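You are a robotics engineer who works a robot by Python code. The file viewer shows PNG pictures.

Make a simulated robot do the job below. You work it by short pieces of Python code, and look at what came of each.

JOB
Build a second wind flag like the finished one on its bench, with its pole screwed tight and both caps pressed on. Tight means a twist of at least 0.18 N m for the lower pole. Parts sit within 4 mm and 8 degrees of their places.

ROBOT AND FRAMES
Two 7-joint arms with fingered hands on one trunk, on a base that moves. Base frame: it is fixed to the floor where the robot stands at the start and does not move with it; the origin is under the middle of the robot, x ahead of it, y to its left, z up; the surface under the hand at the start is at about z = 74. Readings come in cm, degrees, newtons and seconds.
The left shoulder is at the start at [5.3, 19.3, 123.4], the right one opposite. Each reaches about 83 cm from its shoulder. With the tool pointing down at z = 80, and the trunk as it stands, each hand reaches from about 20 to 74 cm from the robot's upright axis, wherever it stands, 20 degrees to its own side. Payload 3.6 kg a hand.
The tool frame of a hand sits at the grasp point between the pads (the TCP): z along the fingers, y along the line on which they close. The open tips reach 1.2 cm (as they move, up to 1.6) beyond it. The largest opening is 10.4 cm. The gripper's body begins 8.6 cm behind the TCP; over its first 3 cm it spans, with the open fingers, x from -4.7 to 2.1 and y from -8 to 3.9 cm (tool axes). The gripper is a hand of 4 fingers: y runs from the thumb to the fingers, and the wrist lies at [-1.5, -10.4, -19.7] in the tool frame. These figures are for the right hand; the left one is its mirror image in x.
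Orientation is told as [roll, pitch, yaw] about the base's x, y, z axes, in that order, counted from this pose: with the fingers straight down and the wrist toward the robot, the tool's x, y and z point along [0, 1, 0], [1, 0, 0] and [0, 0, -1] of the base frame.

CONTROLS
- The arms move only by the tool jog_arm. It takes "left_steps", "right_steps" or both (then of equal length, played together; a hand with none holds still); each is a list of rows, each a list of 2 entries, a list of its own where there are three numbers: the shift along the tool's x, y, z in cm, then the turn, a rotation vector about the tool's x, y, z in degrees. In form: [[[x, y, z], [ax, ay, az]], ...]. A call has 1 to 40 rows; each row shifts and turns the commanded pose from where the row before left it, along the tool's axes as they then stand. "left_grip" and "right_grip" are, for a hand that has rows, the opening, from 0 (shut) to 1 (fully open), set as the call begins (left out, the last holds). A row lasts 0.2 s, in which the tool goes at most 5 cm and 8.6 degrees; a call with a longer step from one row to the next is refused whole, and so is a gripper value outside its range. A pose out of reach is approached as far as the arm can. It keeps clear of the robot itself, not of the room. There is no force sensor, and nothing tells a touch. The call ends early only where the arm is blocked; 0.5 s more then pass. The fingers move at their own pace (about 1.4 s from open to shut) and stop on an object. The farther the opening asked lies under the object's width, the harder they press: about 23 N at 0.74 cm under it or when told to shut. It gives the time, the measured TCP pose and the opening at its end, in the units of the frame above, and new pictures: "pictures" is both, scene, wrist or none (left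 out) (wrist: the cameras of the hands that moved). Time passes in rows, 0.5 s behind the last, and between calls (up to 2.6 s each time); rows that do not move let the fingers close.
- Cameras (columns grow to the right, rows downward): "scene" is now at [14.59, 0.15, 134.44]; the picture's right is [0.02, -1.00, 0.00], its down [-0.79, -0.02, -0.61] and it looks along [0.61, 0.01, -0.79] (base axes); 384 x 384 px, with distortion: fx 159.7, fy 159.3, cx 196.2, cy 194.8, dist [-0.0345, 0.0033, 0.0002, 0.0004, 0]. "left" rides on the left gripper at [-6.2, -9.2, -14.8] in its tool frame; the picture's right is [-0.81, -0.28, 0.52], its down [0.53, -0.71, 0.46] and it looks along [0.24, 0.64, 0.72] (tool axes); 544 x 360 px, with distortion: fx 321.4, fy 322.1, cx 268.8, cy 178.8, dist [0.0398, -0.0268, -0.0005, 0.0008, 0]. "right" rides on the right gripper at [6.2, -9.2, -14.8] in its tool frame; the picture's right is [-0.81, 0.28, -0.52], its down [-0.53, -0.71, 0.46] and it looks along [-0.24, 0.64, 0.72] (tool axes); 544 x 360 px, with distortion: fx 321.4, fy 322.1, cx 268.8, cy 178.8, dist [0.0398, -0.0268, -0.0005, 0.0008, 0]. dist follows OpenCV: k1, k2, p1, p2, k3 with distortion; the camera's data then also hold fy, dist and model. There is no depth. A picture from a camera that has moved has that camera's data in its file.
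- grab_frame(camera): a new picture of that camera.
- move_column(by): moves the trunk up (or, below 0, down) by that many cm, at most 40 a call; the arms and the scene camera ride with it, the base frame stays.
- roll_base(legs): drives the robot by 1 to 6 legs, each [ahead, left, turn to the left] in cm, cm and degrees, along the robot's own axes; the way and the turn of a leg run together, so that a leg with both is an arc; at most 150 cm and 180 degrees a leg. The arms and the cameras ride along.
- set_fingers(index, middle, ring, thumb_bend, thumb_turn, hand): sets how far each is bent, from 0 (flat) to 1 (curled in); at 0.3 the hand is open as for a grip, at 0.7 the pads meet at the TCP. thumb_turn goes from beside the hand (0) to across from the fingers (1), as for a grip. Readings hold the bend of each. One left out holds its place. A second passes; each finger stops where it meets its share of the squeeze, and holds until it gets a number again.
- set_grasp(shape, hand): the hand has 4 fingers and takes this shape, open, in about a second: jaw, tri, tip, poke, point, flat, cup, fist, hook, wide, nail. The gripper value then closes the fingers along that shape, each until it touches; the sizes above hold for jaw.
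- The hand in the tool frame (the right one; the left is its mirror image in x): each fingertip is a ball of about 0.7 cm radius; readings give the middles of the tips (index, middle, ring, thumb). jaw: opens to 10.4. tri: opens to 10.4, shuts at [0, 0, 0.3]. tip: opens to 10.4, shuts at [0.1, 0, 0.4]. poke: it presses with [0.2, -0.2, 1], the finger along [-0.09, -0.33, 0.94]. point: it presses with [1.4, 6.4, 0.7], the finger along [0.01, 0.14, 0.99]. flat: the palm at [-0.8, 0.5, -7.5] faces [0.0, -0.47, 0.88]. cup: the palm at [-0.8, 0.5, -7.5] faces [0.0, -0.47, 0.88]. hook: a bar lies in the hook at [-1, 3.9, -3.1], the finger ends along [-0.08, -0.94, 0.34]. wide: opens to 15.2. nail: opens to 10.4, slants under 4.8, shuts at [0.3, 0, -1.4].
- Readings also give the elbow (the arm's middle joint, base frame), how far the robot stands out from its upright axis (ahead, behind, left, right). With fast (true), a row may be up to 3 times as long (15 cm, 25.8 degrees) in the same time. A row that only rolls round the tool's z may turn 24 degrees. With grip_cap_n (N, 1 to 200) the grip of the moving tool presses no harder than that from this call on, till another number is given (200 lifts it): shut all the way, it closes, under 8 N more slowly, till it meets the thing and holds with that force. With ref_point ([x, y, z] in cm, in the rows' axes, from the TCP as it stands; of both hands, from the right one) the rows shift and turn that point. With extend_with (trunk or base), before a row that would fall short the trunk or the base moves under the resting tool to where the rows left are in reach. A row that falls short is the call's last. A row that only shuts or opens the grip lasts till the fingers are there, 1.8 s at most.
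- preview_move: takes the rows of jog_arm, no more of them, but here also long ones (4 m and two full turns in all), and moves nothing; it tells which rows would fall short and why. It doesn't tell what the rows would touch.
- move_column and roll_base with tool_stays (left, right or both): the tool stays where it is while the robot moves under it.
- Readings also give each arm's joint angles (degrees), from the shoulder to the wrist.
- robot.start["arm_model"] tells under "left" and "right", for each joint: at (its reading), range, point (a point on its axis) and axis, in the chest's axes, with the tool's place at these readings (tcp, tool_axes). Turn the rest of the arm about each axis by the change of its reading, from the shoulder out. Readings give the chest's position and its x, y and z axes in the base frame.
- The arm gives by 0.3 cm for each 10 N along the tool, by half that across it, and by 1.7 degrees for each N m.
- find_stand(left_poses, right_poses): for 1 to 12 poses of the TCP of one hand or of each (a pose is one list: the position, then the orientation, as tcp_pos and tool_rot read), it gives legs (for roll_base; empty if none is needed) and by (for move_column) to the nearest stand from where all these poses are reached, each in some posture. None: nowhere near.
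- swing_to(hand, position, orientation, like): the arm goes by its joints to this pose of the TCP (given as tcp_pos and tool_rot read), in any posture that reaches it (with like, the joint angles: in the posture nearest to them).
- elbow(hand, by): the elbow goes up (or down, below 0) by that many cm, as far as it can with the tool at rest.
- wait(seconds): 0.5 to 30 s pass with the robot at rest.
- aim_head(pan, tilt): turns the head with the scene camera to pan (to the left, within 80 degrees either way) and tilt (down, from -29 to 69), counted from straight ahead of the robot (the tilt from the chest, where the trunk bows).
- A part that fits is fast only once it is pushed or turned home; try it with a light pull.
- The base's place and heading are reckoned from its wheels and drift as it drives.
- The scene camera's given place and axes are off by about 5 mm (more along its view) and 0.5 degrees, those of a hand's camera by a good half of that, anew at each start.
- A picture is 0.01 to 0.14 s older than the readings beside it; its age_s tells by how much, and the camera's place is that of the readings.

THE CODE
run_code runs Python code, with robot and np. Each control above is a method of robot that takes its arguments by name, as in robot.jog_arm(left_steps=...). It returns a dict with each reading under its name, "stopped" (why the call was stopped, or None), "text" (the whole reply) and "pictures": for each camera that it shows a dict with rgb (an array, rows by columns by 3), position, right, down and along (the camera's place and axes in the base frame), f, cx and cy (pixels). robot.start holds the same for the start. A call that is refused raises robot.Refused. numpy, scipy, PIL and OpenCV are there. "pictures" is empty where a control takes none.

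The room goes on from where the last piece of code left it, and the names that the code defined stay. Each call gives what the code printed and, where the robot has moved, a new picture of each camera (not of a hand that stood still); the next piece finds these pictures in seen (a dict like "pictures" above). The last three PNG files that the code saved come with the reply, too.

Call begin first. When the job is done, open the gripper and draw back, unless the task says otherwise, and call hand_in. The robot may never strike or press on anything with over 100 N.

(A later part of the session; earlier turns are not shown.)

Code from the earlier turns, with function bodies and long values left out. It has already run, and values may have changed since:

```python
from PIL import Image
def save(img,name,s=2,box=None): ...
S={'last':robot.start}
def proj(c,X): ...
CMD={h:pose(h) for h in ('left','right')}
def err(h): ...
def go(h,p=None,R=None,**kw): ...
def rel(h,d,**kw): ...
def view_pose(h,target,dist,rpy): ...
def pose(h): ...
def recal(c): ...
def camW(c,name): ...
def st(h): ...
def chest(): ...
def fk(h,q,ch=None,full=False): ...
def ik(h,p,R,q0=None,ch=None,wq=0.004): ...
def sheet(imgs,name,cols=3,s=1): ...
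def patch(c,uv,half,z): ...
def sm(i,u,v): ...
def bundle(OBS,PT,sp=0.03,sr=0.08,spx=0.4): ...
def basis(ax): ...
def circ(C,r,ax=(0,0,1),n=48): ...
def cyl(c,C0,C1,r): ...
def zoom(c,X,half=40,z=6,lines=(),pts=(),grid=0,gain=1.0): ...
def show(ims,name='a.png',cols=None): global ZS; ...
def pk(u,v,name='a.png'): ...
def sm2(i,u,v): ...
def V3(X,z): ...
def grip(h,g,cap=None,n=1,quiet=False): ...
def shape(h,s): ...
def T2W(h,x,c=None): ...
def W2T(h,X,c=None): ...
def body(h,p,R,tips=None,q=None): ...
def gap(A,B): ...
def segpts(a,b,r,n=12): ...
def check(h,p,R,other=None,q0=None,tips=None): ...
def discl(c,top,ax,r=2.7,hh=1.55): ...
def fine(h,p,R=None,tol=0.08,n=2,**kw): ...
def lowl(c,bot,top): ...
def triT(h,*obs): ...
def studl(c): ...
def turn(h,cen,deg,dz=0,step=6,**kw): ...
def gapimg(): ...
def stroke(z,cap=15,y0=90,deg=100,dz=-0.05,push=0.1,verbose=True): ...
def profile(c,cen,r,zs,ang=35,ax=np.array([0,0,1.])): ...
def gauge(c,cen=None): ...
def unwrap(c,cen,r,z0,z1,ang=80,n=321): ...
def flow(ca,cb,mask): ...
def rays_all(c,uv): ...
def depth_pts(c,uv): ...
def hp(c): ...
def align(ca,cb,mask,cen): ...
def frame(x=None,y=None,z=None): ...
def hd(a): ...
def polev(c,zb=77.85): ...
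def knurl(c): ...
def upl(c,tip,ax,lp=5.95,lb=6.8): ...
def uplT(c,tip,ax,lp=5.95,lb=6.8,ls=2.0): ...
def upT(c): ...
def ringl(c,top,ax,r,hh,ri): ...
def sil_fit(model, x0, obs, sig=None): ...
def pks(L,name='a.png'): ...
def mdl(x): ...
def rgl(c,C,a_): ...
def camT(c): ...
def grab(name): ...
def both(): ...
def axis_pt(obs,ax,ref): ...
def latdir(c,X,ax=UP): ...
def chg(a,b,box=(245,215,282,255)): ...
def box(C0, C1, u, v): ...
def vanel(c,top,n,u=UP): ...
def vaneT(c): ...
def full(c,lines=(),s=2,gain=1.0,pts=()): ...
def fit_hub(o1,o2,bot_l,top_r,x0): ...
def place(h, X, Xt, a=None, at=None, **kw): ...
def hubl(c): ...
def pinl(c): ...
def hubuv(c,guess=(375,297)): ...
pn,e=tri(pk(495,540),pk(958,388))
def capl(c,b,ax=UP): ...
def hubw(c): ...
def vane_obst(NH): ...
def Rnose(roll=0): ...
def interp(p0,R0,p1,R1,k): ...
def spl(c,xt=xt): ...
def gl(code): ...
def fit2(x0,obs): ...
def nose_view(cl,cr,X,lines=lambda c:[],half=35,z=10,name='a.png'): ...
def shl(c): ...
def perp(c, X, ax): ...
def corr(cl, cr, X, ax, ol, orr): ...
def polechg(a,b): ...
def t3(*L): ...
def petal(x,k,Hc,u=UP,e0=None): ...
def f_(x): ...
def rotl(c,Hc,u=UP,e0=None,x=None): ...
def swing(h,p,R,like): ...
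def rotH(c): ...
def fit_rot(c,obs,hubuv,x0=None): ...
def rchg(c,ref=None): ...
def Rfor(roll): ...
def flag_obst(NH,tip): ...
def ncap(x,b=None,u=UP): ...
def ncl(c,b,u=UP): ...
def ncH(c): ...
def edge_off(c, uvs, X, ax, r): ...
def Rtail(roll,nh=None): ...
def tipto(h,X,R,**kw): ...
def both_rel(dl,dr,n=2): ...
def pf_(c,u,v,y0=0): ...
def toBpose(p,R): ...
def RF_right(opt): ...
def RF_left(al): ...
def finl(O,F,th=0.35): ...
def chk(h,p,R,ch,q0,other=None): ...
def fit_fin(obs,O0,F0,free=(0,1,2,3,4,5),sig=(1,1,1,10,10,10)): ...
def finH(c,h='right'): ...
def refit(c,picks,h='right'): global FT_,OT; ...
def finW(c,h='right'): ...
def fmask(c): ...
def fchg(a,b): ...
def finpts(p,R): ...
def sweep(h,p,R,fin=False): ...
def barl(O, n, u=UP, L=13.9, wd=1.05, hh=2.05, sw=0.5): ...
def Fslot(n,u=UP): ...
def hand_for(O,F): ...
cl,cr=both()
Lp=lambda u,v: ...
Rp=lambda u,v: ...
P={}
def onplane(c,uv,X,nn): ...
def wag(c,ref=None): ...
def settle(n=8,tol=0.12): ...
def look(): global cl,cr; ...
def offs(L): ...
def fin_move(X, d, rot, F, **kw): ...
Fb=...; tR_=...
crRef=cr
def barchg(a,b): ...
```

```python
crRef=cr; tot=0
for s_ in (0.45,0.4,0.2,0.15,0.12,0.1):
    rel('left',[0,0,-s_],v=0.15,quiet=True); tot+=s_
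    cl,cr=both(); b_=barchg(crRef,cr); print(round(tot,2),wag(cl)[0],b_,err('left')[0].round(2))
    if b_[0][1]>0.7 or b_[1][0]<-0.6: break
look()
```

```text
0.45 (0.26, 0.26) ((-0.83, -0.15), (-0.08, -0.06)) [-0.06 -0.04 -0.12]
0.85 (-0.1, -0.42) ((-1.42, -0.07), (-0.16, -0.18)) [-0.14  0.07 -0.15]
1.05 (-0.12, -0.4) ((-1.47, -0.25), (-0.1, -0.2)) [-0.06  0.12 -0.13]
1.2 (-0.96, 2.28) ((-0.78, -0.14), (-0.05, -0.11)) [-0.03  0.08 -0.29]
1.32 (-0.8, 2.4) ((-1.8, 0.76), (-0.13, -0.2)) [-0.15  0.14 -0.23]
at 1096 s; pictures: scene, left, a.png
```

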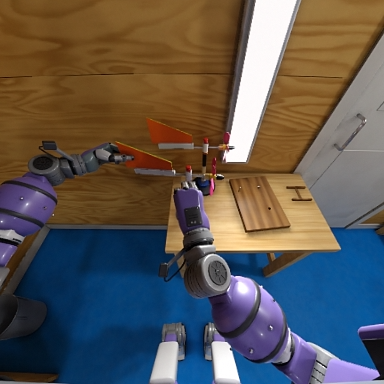

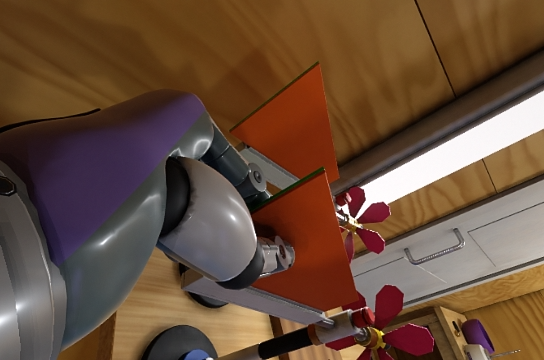

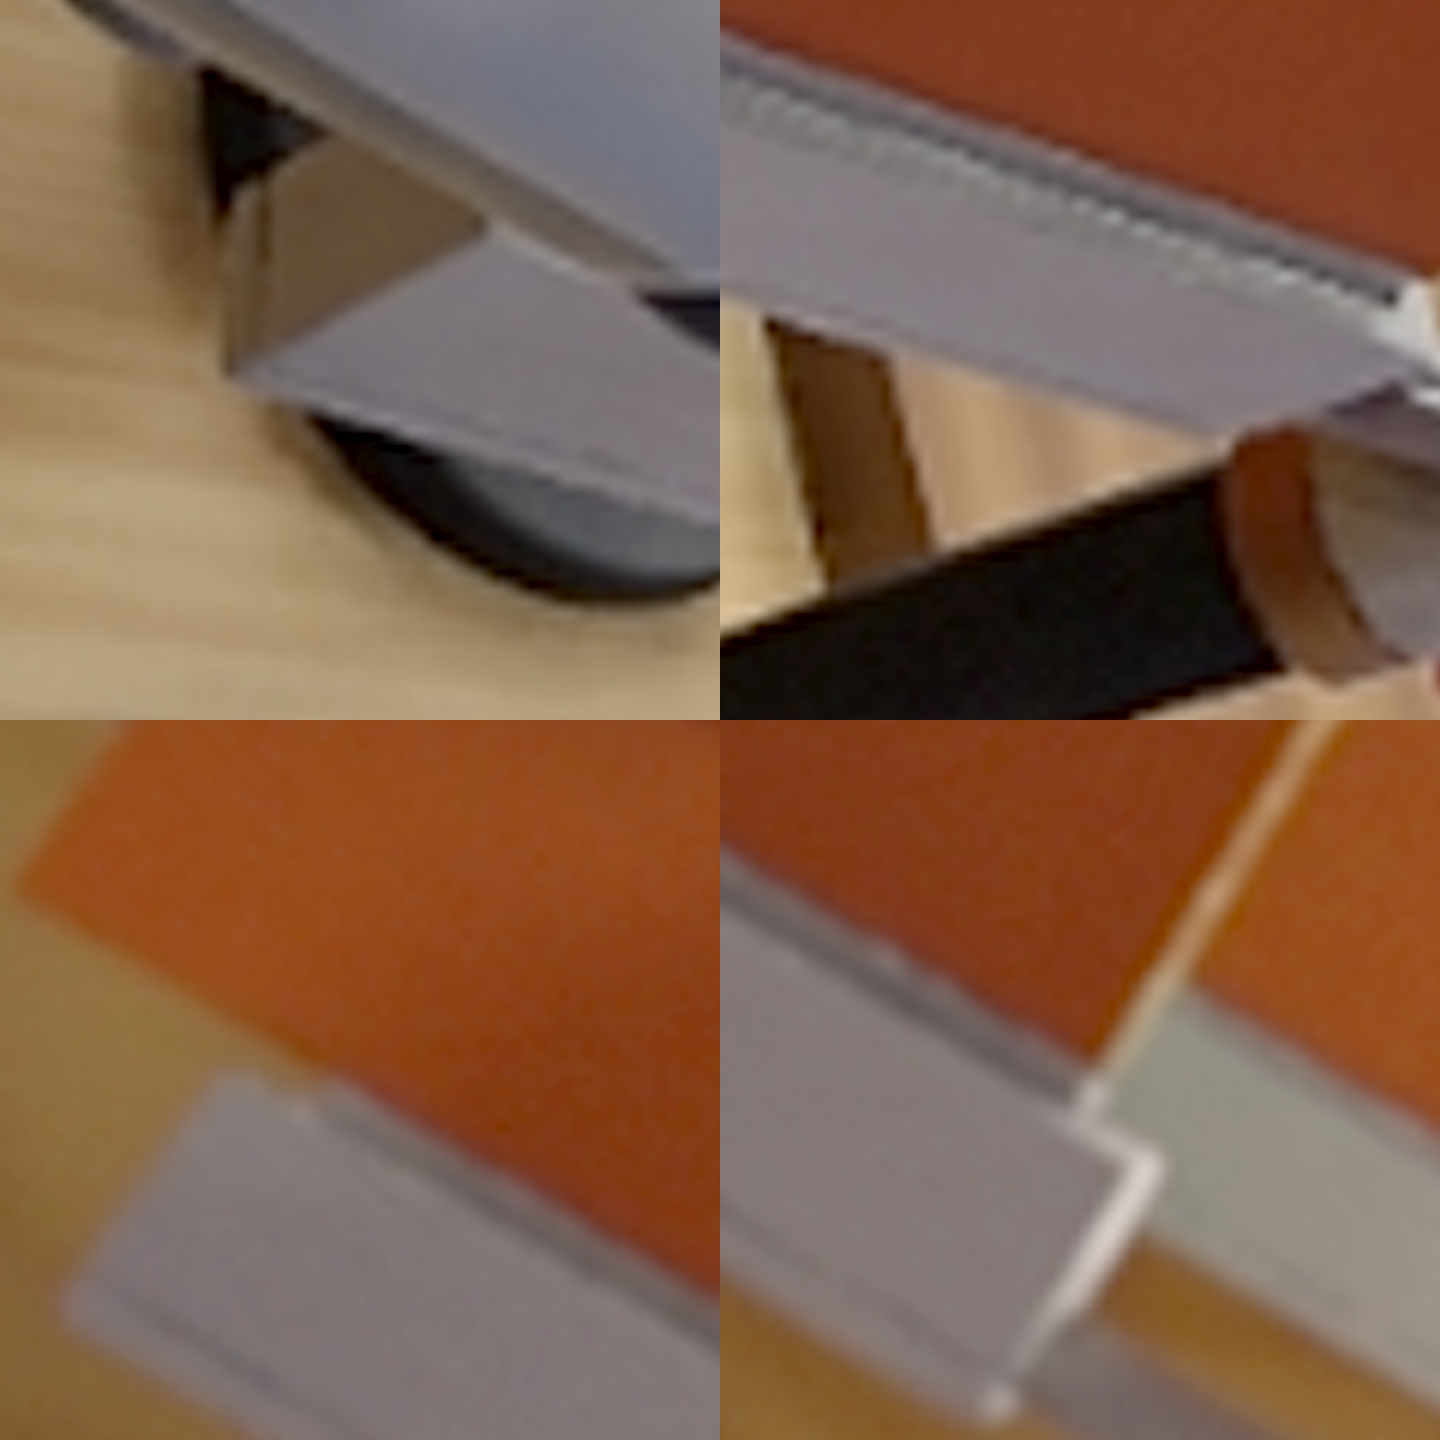

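```python
import inspect
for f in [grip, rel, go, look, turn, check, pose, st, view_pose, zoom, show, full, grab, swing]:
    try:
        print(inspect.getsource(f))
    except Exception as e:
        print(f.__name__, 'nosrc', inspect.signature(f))
st()
```

```text
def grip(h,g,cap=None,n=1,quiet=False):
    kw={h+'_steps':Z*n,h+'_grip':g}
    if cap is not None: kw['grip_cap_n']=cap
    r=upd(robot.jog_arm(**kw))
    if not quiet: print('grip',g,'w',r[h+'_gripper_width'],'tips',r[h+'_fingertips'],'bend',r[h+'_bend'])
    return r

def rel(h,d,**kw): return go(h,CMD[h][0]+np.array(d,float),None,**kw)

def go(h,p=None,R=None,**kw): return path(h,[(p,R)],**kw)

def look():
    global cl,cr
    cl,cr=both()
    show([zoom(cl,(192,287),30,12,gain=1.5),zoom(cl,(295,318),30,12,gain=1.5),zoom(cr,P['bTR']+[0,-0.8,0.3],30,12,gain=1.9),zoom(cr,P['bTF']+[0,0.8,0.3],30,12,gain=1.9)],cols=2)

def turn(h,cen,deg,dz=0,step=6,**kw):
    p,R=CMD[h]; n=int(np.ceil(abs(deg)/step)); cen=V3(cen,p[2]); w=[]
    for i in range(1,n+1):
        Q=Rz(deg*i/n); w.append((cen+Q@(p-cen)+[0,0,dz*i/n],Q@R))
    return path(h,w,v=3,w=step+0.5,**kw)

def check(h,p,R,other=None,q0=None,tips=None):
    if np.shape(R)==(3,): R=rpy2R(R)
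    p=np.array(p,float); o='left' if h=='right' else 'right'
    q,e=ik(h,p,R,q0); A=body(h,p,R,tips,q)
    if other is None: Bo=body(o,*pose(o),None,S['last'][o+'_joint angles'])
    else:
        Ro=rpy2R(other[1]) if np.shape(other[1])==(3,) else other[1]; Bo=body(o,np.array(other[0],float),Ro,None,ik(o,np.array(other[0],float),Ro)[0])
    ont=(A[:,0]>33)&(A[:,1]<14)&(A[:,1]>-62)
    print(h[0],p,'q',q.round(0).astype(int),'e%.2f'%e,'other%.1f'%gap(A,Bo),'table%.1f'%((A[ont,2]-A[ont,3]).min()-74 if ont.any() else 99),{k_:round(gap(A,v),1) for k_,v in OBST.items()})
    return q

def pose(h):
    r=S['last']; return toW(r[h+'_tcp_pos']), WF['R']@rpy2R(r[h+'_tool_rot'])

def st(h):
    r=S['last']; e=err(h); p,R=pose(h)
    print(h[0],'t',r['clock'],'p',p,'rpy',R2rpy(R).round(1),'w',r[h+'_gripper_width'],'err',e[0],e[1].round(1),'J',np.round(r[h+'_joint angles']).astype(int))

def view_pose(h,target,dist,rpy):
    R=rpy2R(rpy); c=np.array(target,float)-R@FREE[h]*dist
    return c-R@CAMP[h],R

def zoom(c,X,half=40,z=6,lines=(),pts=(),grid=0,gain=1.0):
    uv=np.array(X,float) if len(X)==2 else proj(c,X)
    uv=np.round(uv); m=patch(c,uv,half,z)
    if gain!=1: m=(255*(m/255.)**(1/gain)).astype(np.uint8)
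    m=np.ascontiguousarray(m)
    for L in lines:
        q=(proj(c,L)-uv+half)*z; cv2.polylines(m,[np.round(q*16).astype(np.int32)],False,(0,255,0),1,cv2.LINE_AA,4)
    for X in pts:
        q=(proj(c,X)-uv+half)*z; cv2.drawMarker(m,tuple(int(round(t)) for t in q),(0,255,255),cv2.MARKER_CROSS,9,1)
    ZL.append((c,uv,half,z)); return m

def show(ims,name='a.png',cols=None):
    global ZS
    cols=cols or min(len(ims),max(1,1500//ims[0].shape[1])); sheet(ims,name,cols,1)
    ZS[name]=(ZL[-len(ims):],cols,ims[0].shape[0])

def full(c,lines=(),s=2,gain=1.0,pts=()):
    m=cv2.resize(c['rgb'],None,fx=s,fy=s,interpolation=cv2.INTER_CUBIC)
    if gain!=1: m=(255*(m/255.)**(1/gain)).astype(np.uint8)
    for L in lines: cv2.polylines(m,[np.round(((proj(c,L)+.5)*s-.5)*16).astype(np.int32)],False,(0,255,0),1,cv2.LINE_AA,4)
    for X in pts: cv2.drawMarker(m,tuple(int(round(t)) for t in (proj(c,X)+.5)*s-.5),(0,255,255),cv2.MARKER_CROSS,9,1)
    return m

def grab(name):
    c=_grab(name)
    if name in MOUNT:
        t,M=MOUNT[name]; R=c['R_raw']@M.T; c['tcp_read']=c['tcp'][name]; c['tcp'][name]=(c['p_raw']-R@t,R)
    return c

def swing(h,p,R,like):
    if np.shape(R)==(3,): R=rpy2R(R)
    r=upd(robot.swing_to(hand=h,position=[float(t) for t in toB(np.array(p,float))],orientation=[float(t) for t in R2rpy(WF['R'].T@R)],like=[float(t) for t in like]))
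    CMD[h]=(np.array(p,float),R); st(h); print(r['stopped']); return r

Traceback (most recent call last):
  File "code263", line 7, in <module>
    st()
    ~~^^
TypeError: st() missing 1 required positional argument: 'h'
at 1096 s; pictures: none, as the robot has not moved
```

```python
st('left'); st('right')
print(S['last']['left_fingertips'])
look()
save(np.vstack([full(cl,s=2,gain=1.3),full(cr,s=2,gain=1.3)]),'b.png')
```

```text
l t 1096.0 p [ 54.33  20.75 105.41] rpy [-81.7   8.4  -0.9] w 0.0 err [-0.15  0.14 -0.23] [-0.3  0.4  0.2] J [ 41  45 -16  82 117 -52  20]
r t 1096.0 p [ 40.61   4.46 103.47] rpy [  0.1 -58.1  12.2] w 0.0 err [0.19 0.   0.11] [ 0.1 -0.1  0.3] J [  11   12  -50  128  114   43 -121]
[[-0.94, 0.21, 0.34], [0.91, 0.62, 0.41], [2.53, -0.4, -6.49], [0.07, -0.91, 0.26]]
at 1096 s; pictures: a.png
```

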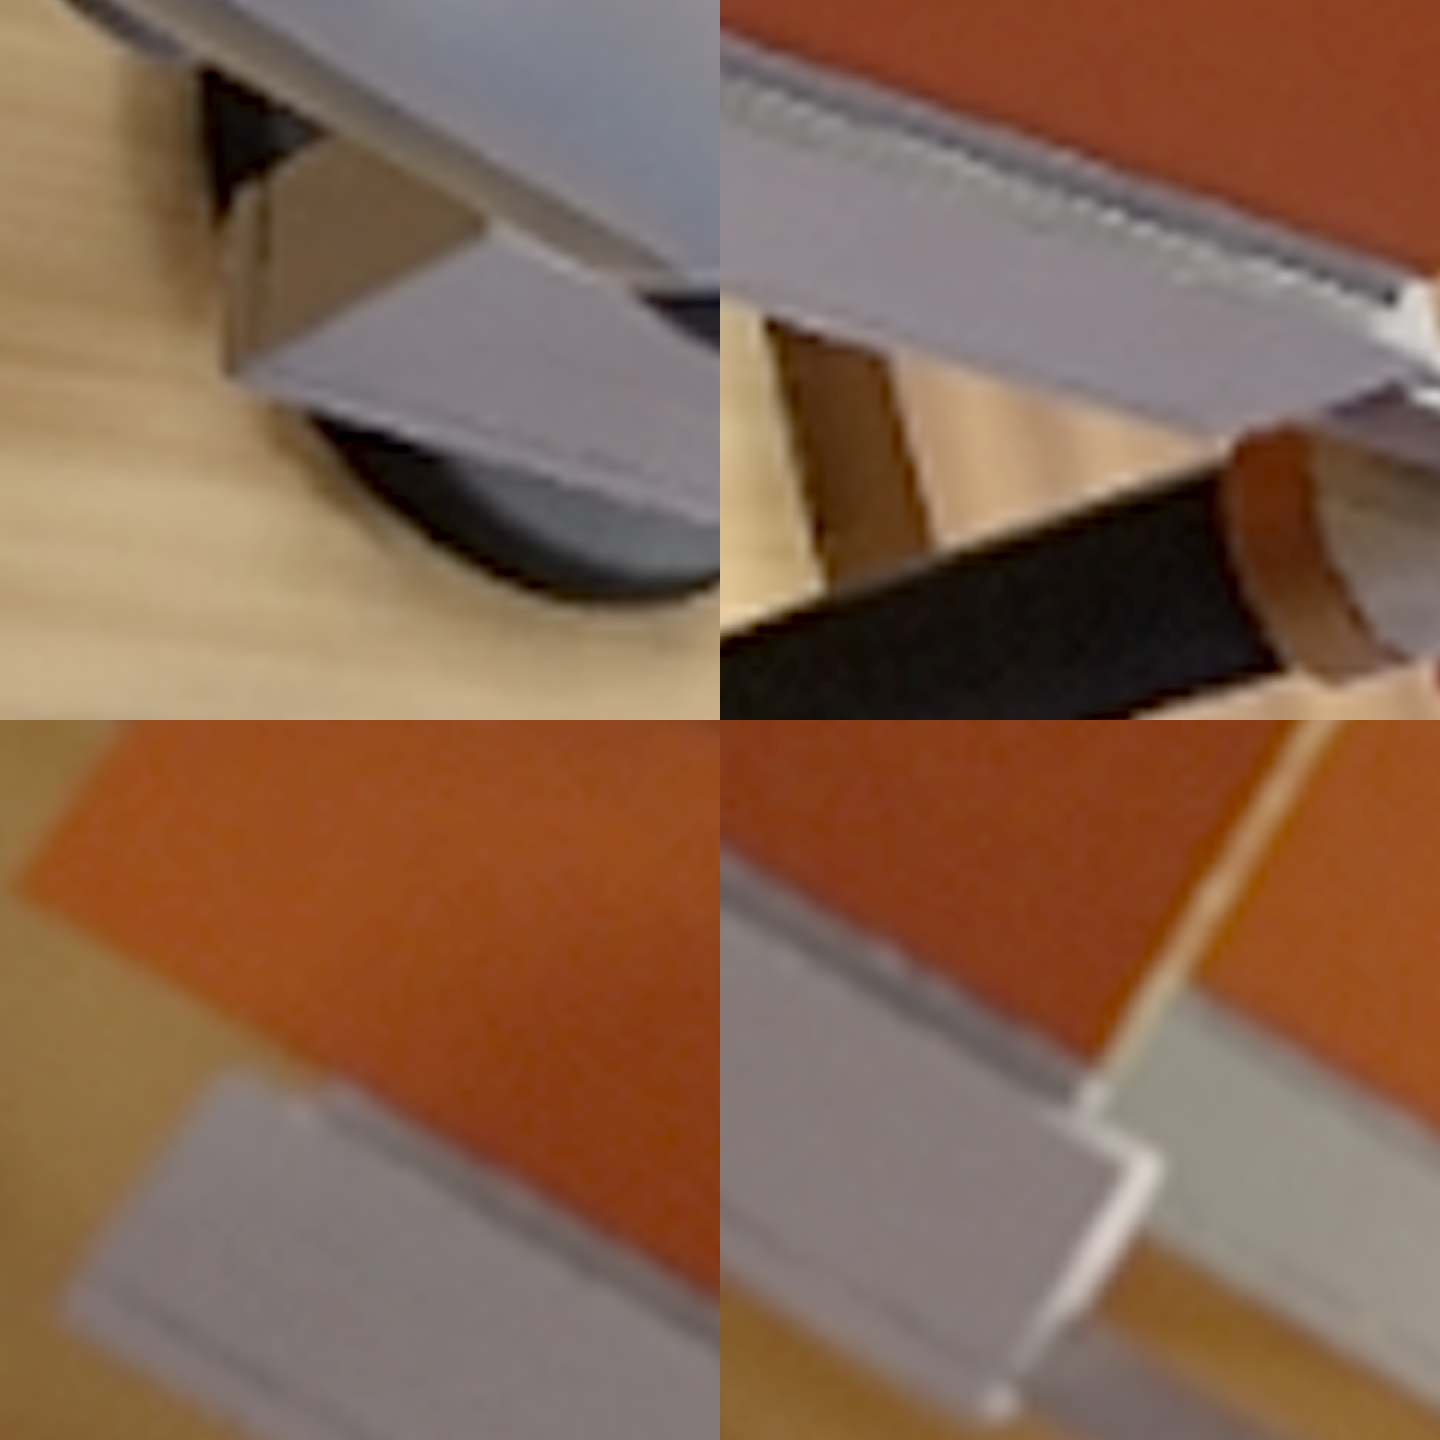

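```python
Image.fromarray(np.vstack([full(cl,s=2,gain=1.3),full(cr,s=2,gain=1.3)])).save('b.png')
cs=grab('scene'); Image.fromarray(full(cs,s=3,gain=1.1)).save('c.png')
```

```text
at 1096 s; pictures: b.png, c.png
```

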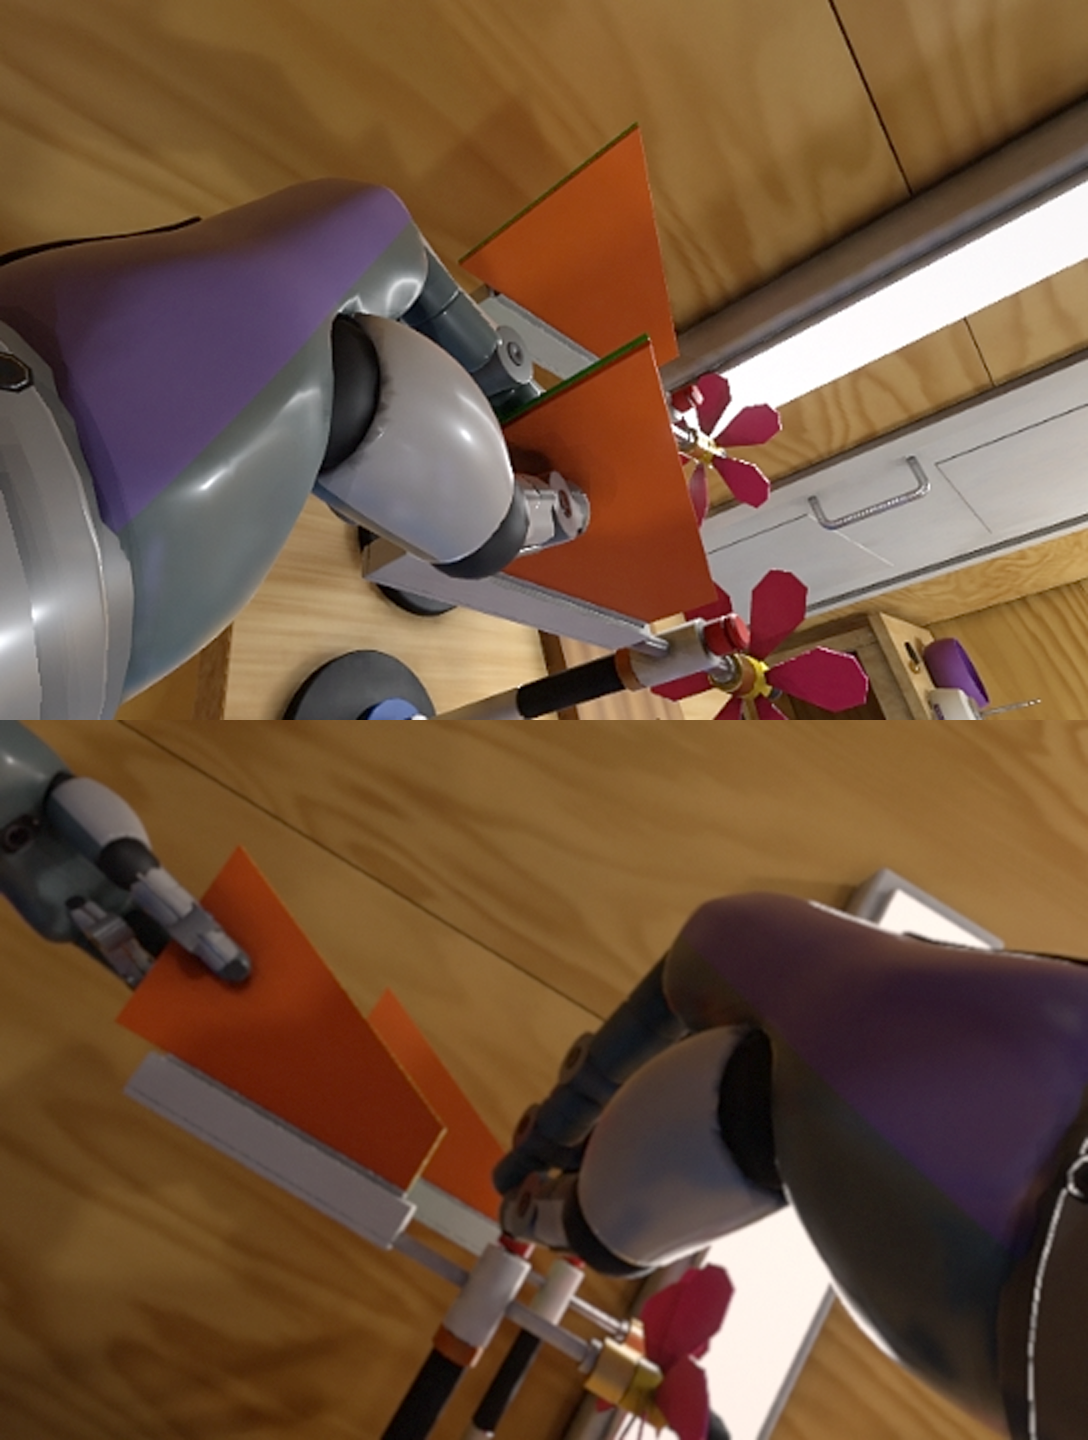

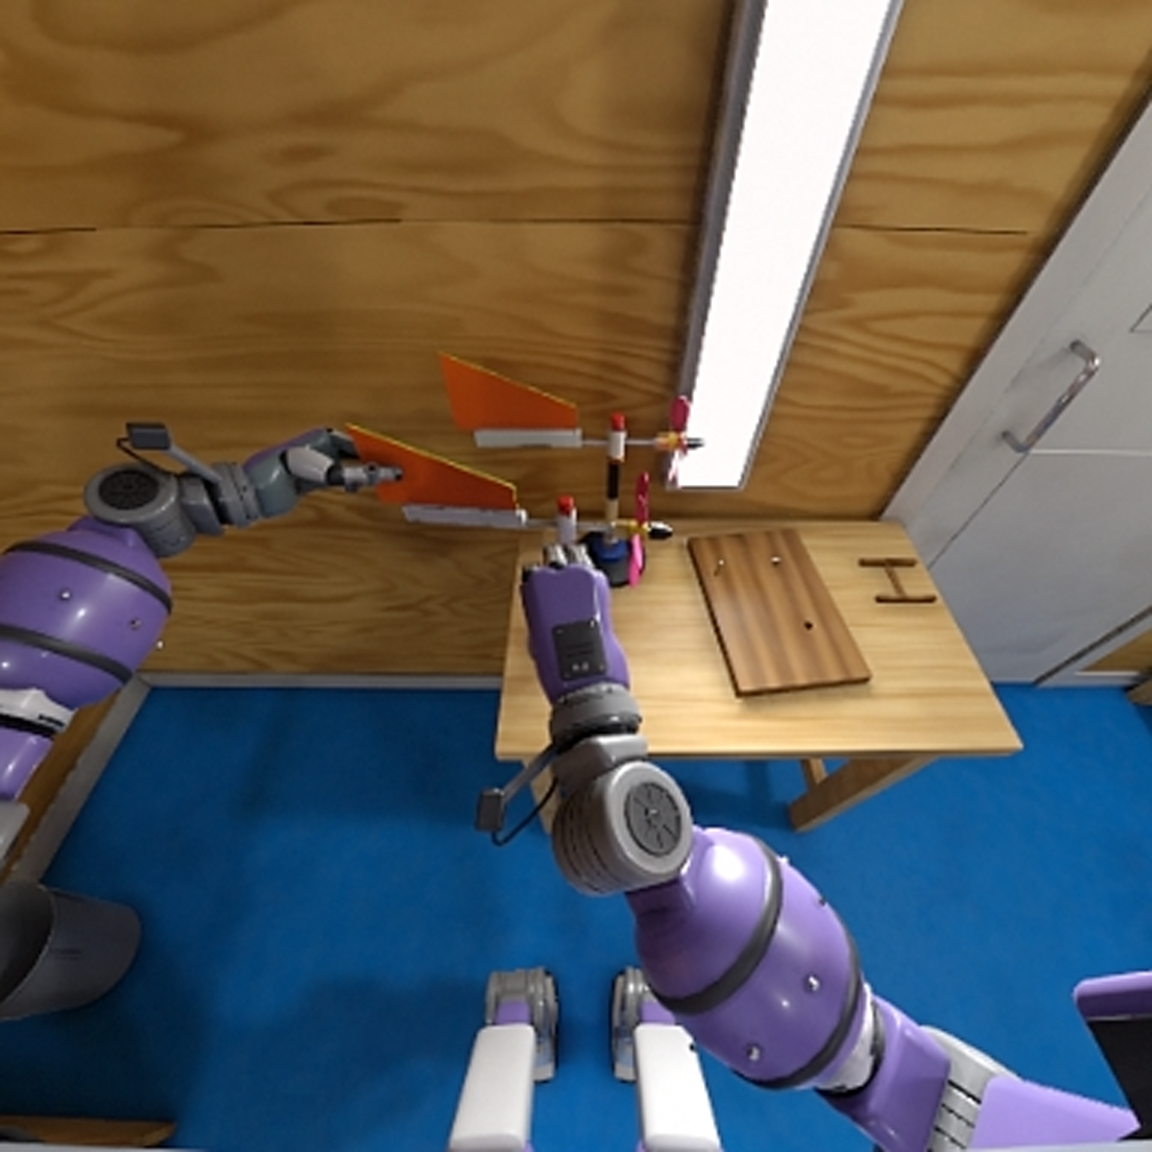

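```python
cl0,cr0=cl,cr
rel('left',[0,0,0.05],v=0.5)
turn('left',pn,5.0,step=1.0)
look()
Image.fromarray(np.vstack([full(cl,s=2,gain=1.3),full(cr,s=2,gain=1.3)])).save('b.png')
```

```text
l t 1096.3 p [ 54.33  20.75 105.42] rpy [-81.7   8.4  -0.9] w 0.0 err [-0.15  0.14 -0.27] [-0.3  0.4  0.2] J [ 41  45 -16  82 117 -52  20]
l t 1097.7 p [ 52.78  20.73 105.62] rpy [-81.5   7.9   3.9] w 0.0 err [-0.08 -0.01 -0.07] [-0.1 -0.1 -0.1] J [ 33  48 -13  91 116 -44  24]
at 1098 s; pictures: scene, left, a.png, b.png
```

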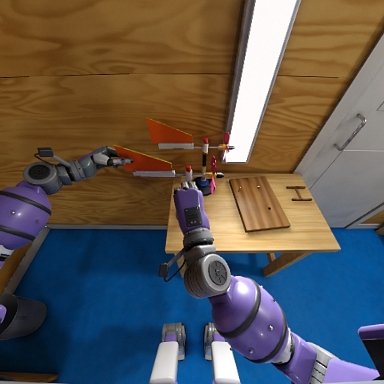

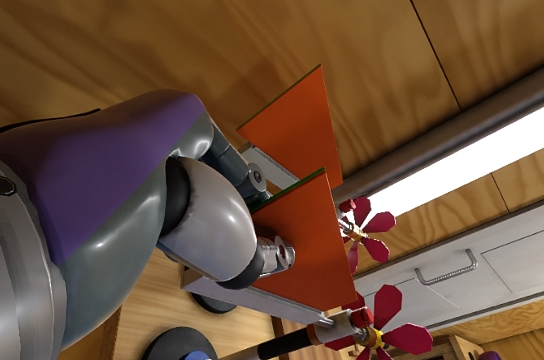

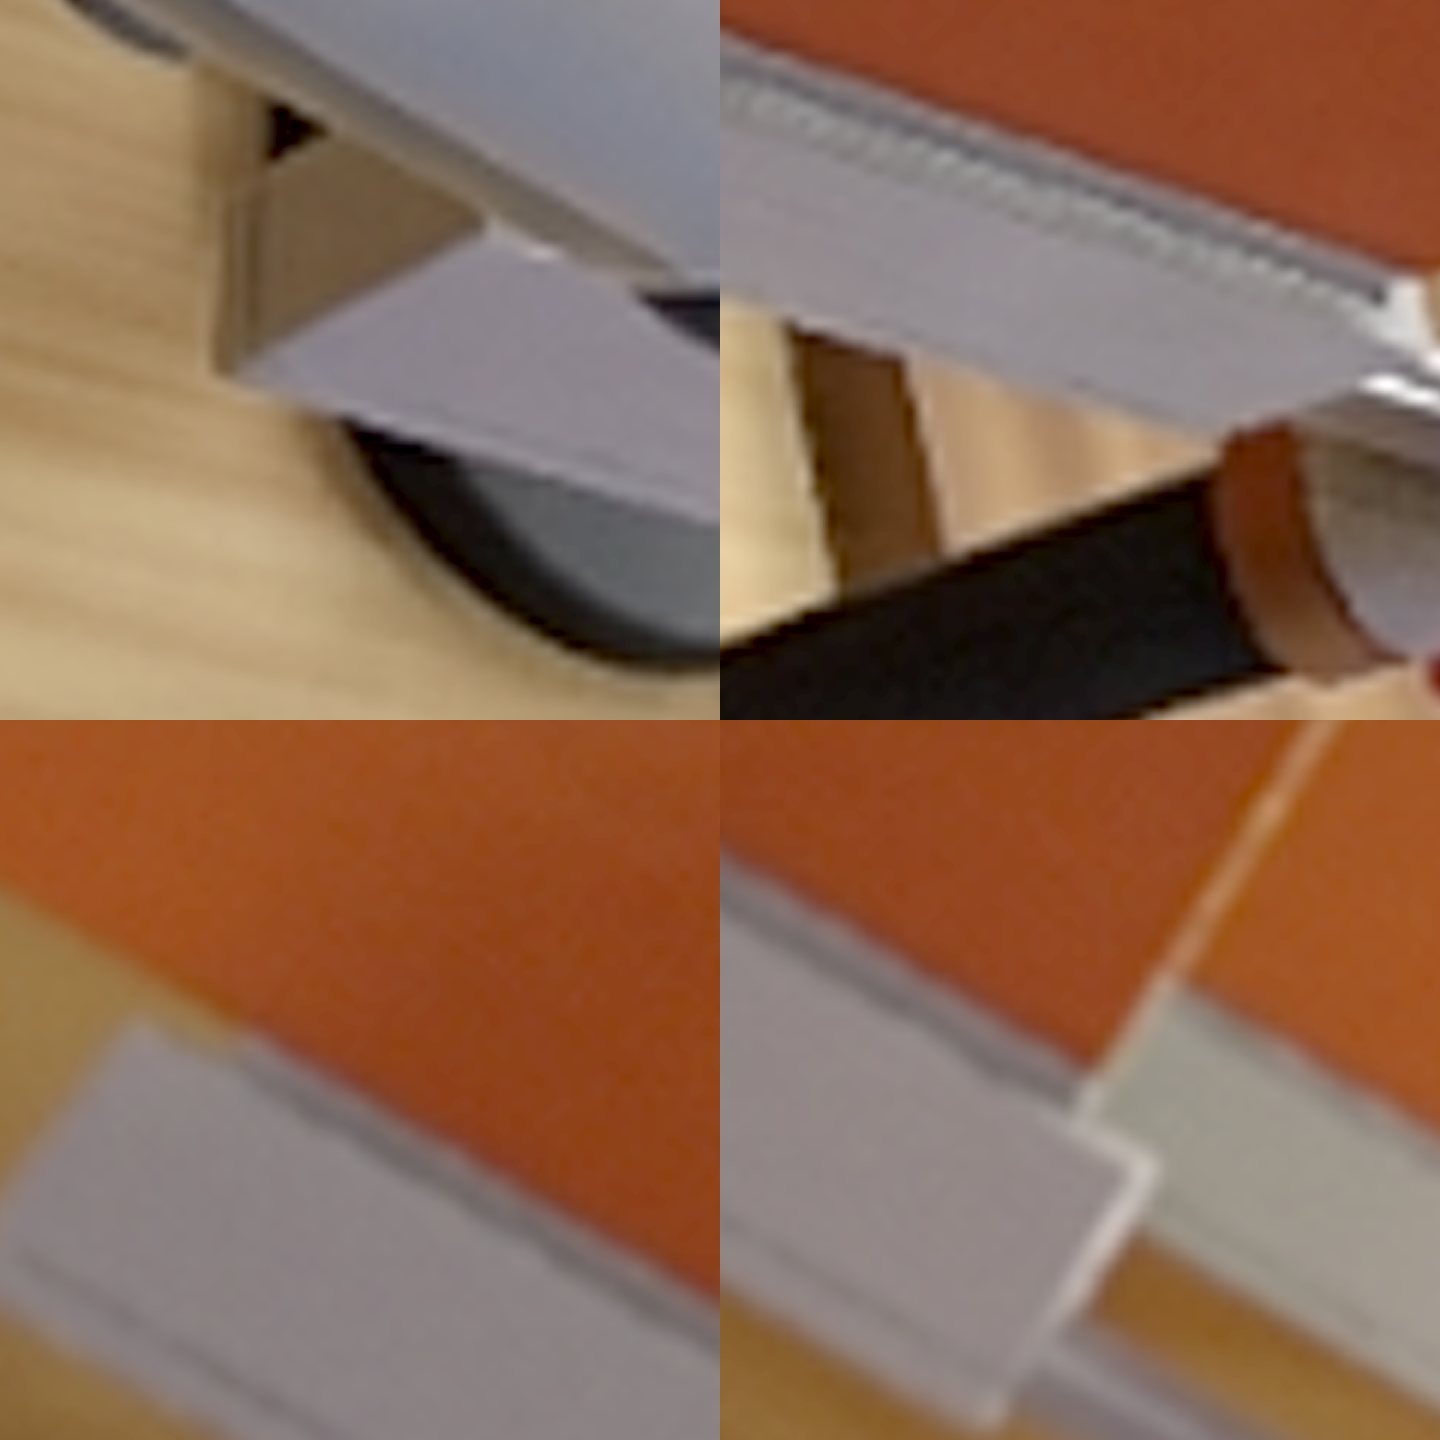

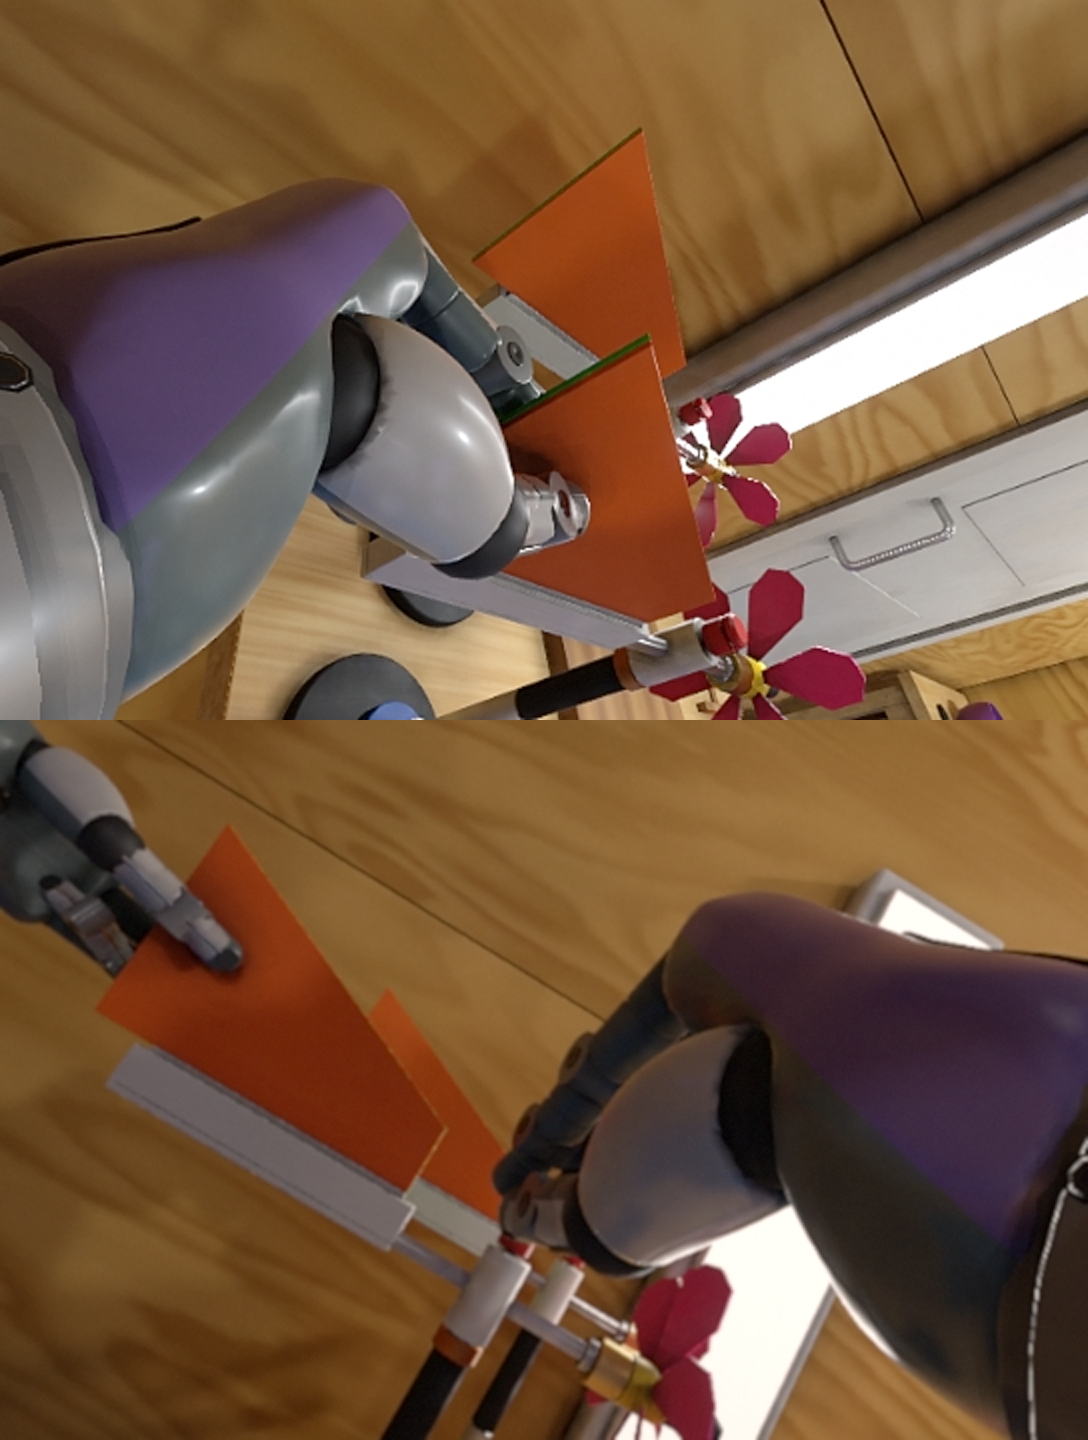

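```python
cl1,cr1=cl,cr
grip('left',0.12,n=3)
grip('left',0.35,n=3)
robot.wait(seconds=1.0)
look()
Image.fromarray(np.vstack([full(cl,s=2,gain=1.3),full(cr,s=2,gain=1.3)])).save('b.png')
st('left')
```

```text
grip 0.12 w 1.43 tips [[-0.94, 1.26, 0.42], [0.97, 1.26, 0.4], [2.55, -0.73, -5.61], [0.02, -1.41, 0.36]] bend [0.65, 0.66, 0.95, 0.64, 1.0]
grip 0.35 w 3.7 tips [[-0.88, 2.5, 0.39], [0.93, 2.53, 0.46], [2.51, -0.72, -5.51], [0.05, -2.58, 0.36]] bend [0.56, 0.56, 0.95, 0.55, 1.0]
l t 1100.4 p [ 52.79  20.72 105.59] rpy [-81.6   8.    3.8] w 3.7 err [-0.08 -0.02 -0.1 ] [-0.2 -0.  -0.2] J [ 33  48 -13  91 116 -44  24]
at 1101 s; pictures: scene, left, a.png, b.png
```

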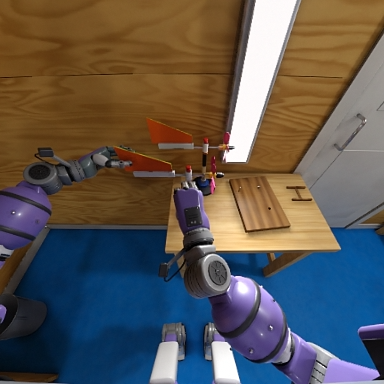

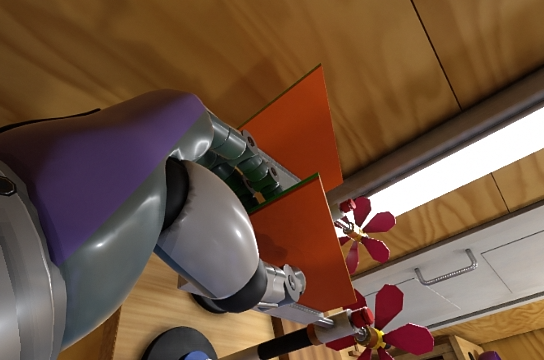

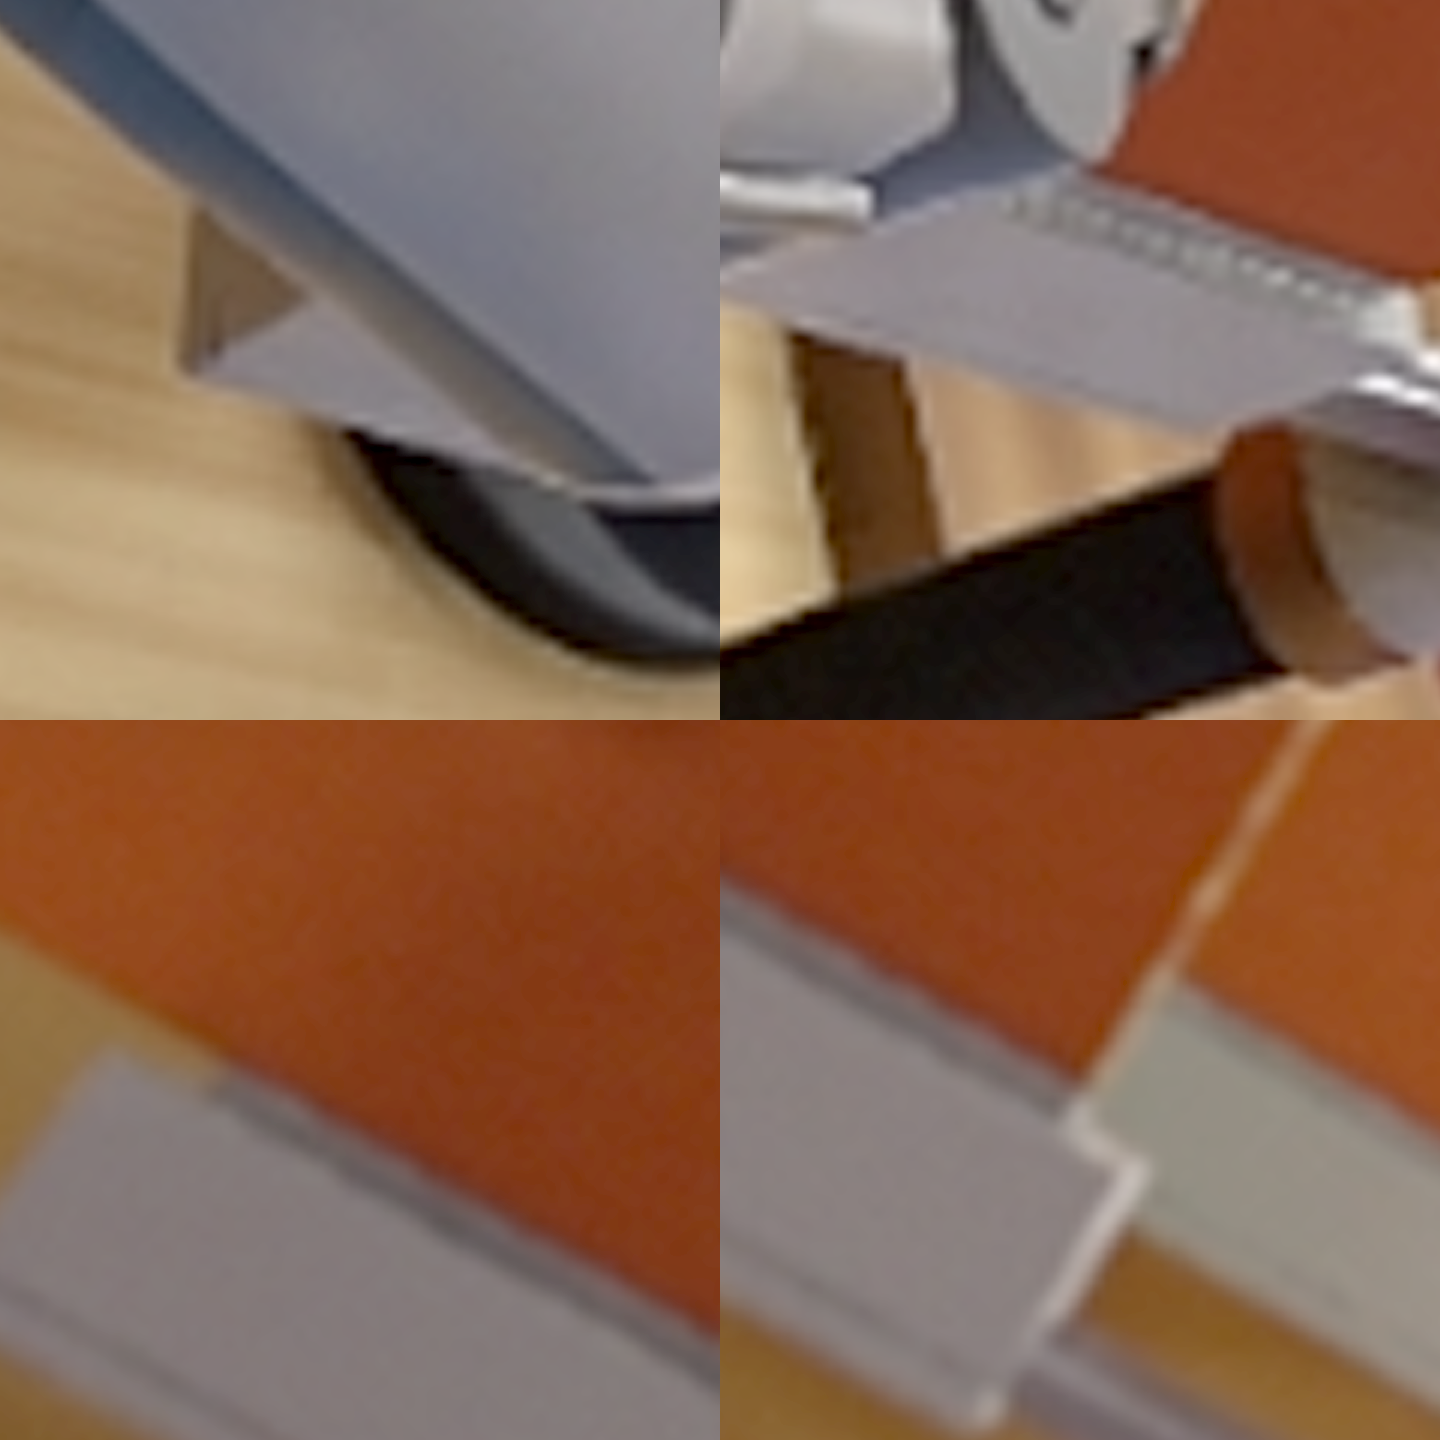

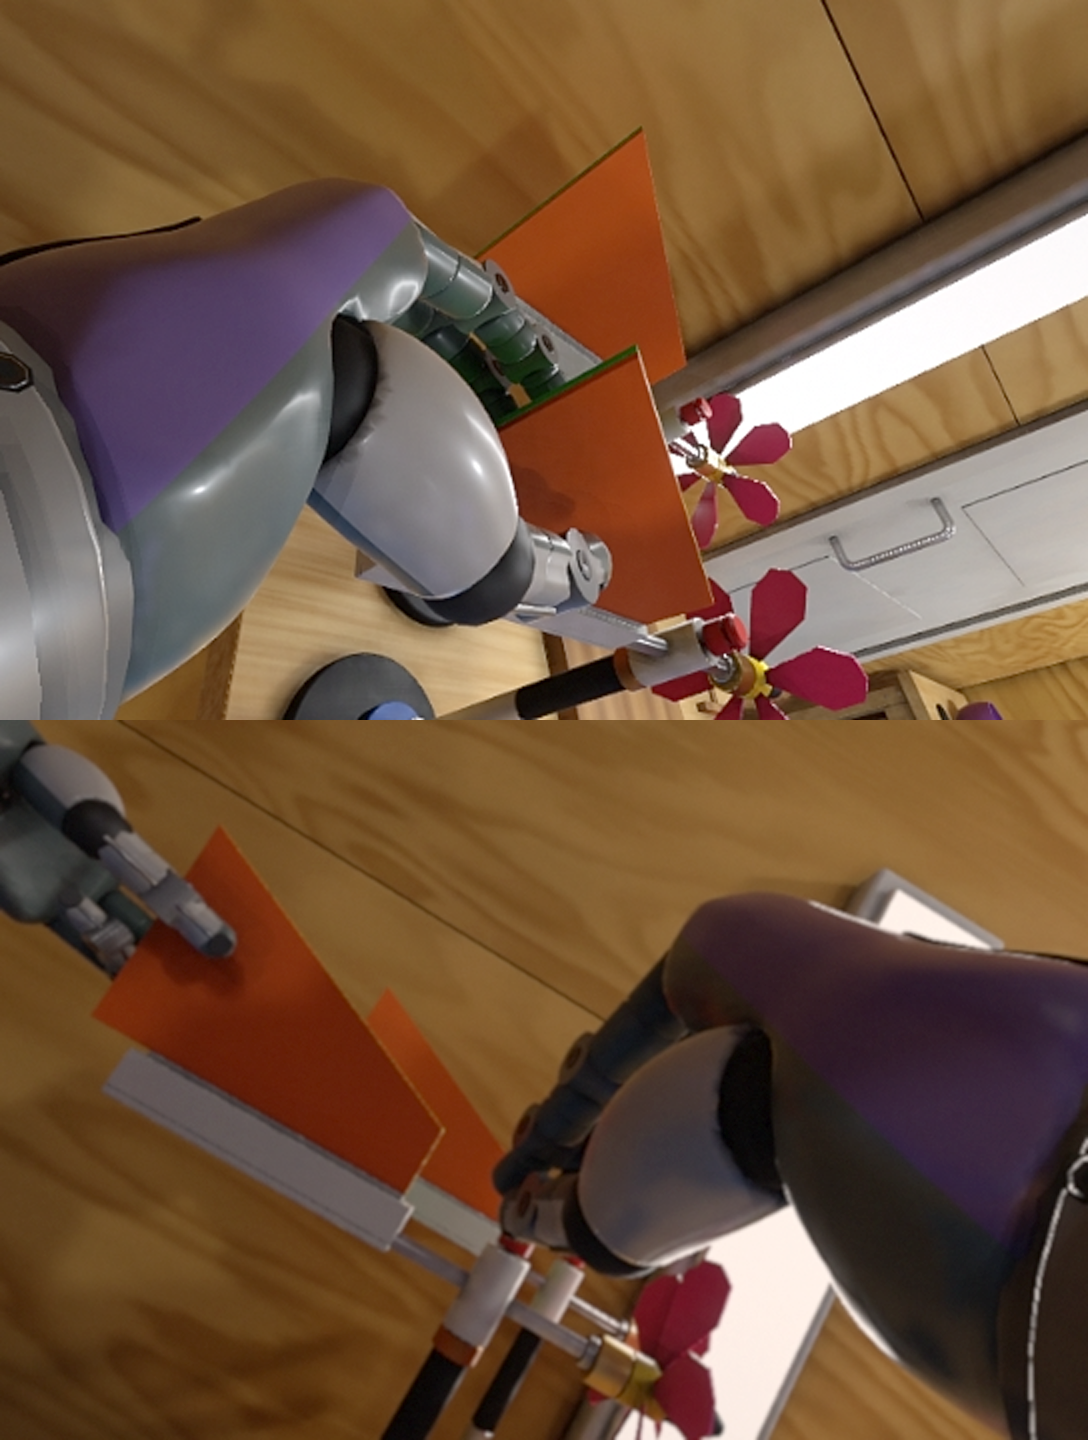

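```python
p,R=CMD['left']; print(R[:,2])
for d in [4,8,11]:
    check('left',p+[0,d,0.1*d],R)
rel('left',[0,4,0.4],v=1.0)
rel('left',[0,5,0.5],v=1.5)
robot.wait(seconds=1.0)
cl,cr=both()
Image.fromarray(np.vstack([full(cl,s=2,gain=1.3),full(cr,s=2,gain=1.3)])).save('b.png')
```

```text
[ 0.05 -0.99 -0.15]
l [ 52.87  24.74 106.09] q [ 33  50  -9  86 120 -50  20] e0.00 other19.5 table99.0 {'model': np.float64(11.8), 'wall': np.float64(17.7), 'base': np.float64(32.2), 'vane': np.float64(5.0), 'pole': np.float64(20.4), 'rotor': np.float64(27.7)}
l [ 52.87  28.74 106.49] q [ 35  51  -7  80 123 -56  17] e0.00 other23.1 table99.0 {'model': np.float64(13.9), 'wall': np.float64(17.7), 'base': np.float64(34.8), 'vane': np.float64(7.9), 'pole': np.float64(24.4), 'rotor': np.float64(31.7)}
l [ 52.87  31.74 106.79] q [ 37  52  -6  74 124 -61  14] e0.00 other26.0 table99.0 {'model': np.float64(15.9), 'wall': np.float64(17.5), 'base': np.float64(36.7), 'vane': np.float64(10.4), 'pole': np.float64(27.4), 'rotor': np.float64(34.7)}
l t 1102.9 p [ 52.83  24.7  105.93] rpy [-81.5   8.    3.8] w 3.7 err [-0.04 -0.04 -0.16] [-0.1 -0.  -0.2] J [ 33  50 -10  86 121 -49  19]
l t 1104.1 p [ 52.82  29.68 106.39] rpy [-81.6   8.    3.8] w 3.7 err [-0.05 -0.07 -0.2 ] [-0.2 -0.  -0.2] J [ 35  51  -7  78 124 -57  15]
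at 1105 s; pictures: scene, left, b.png
```

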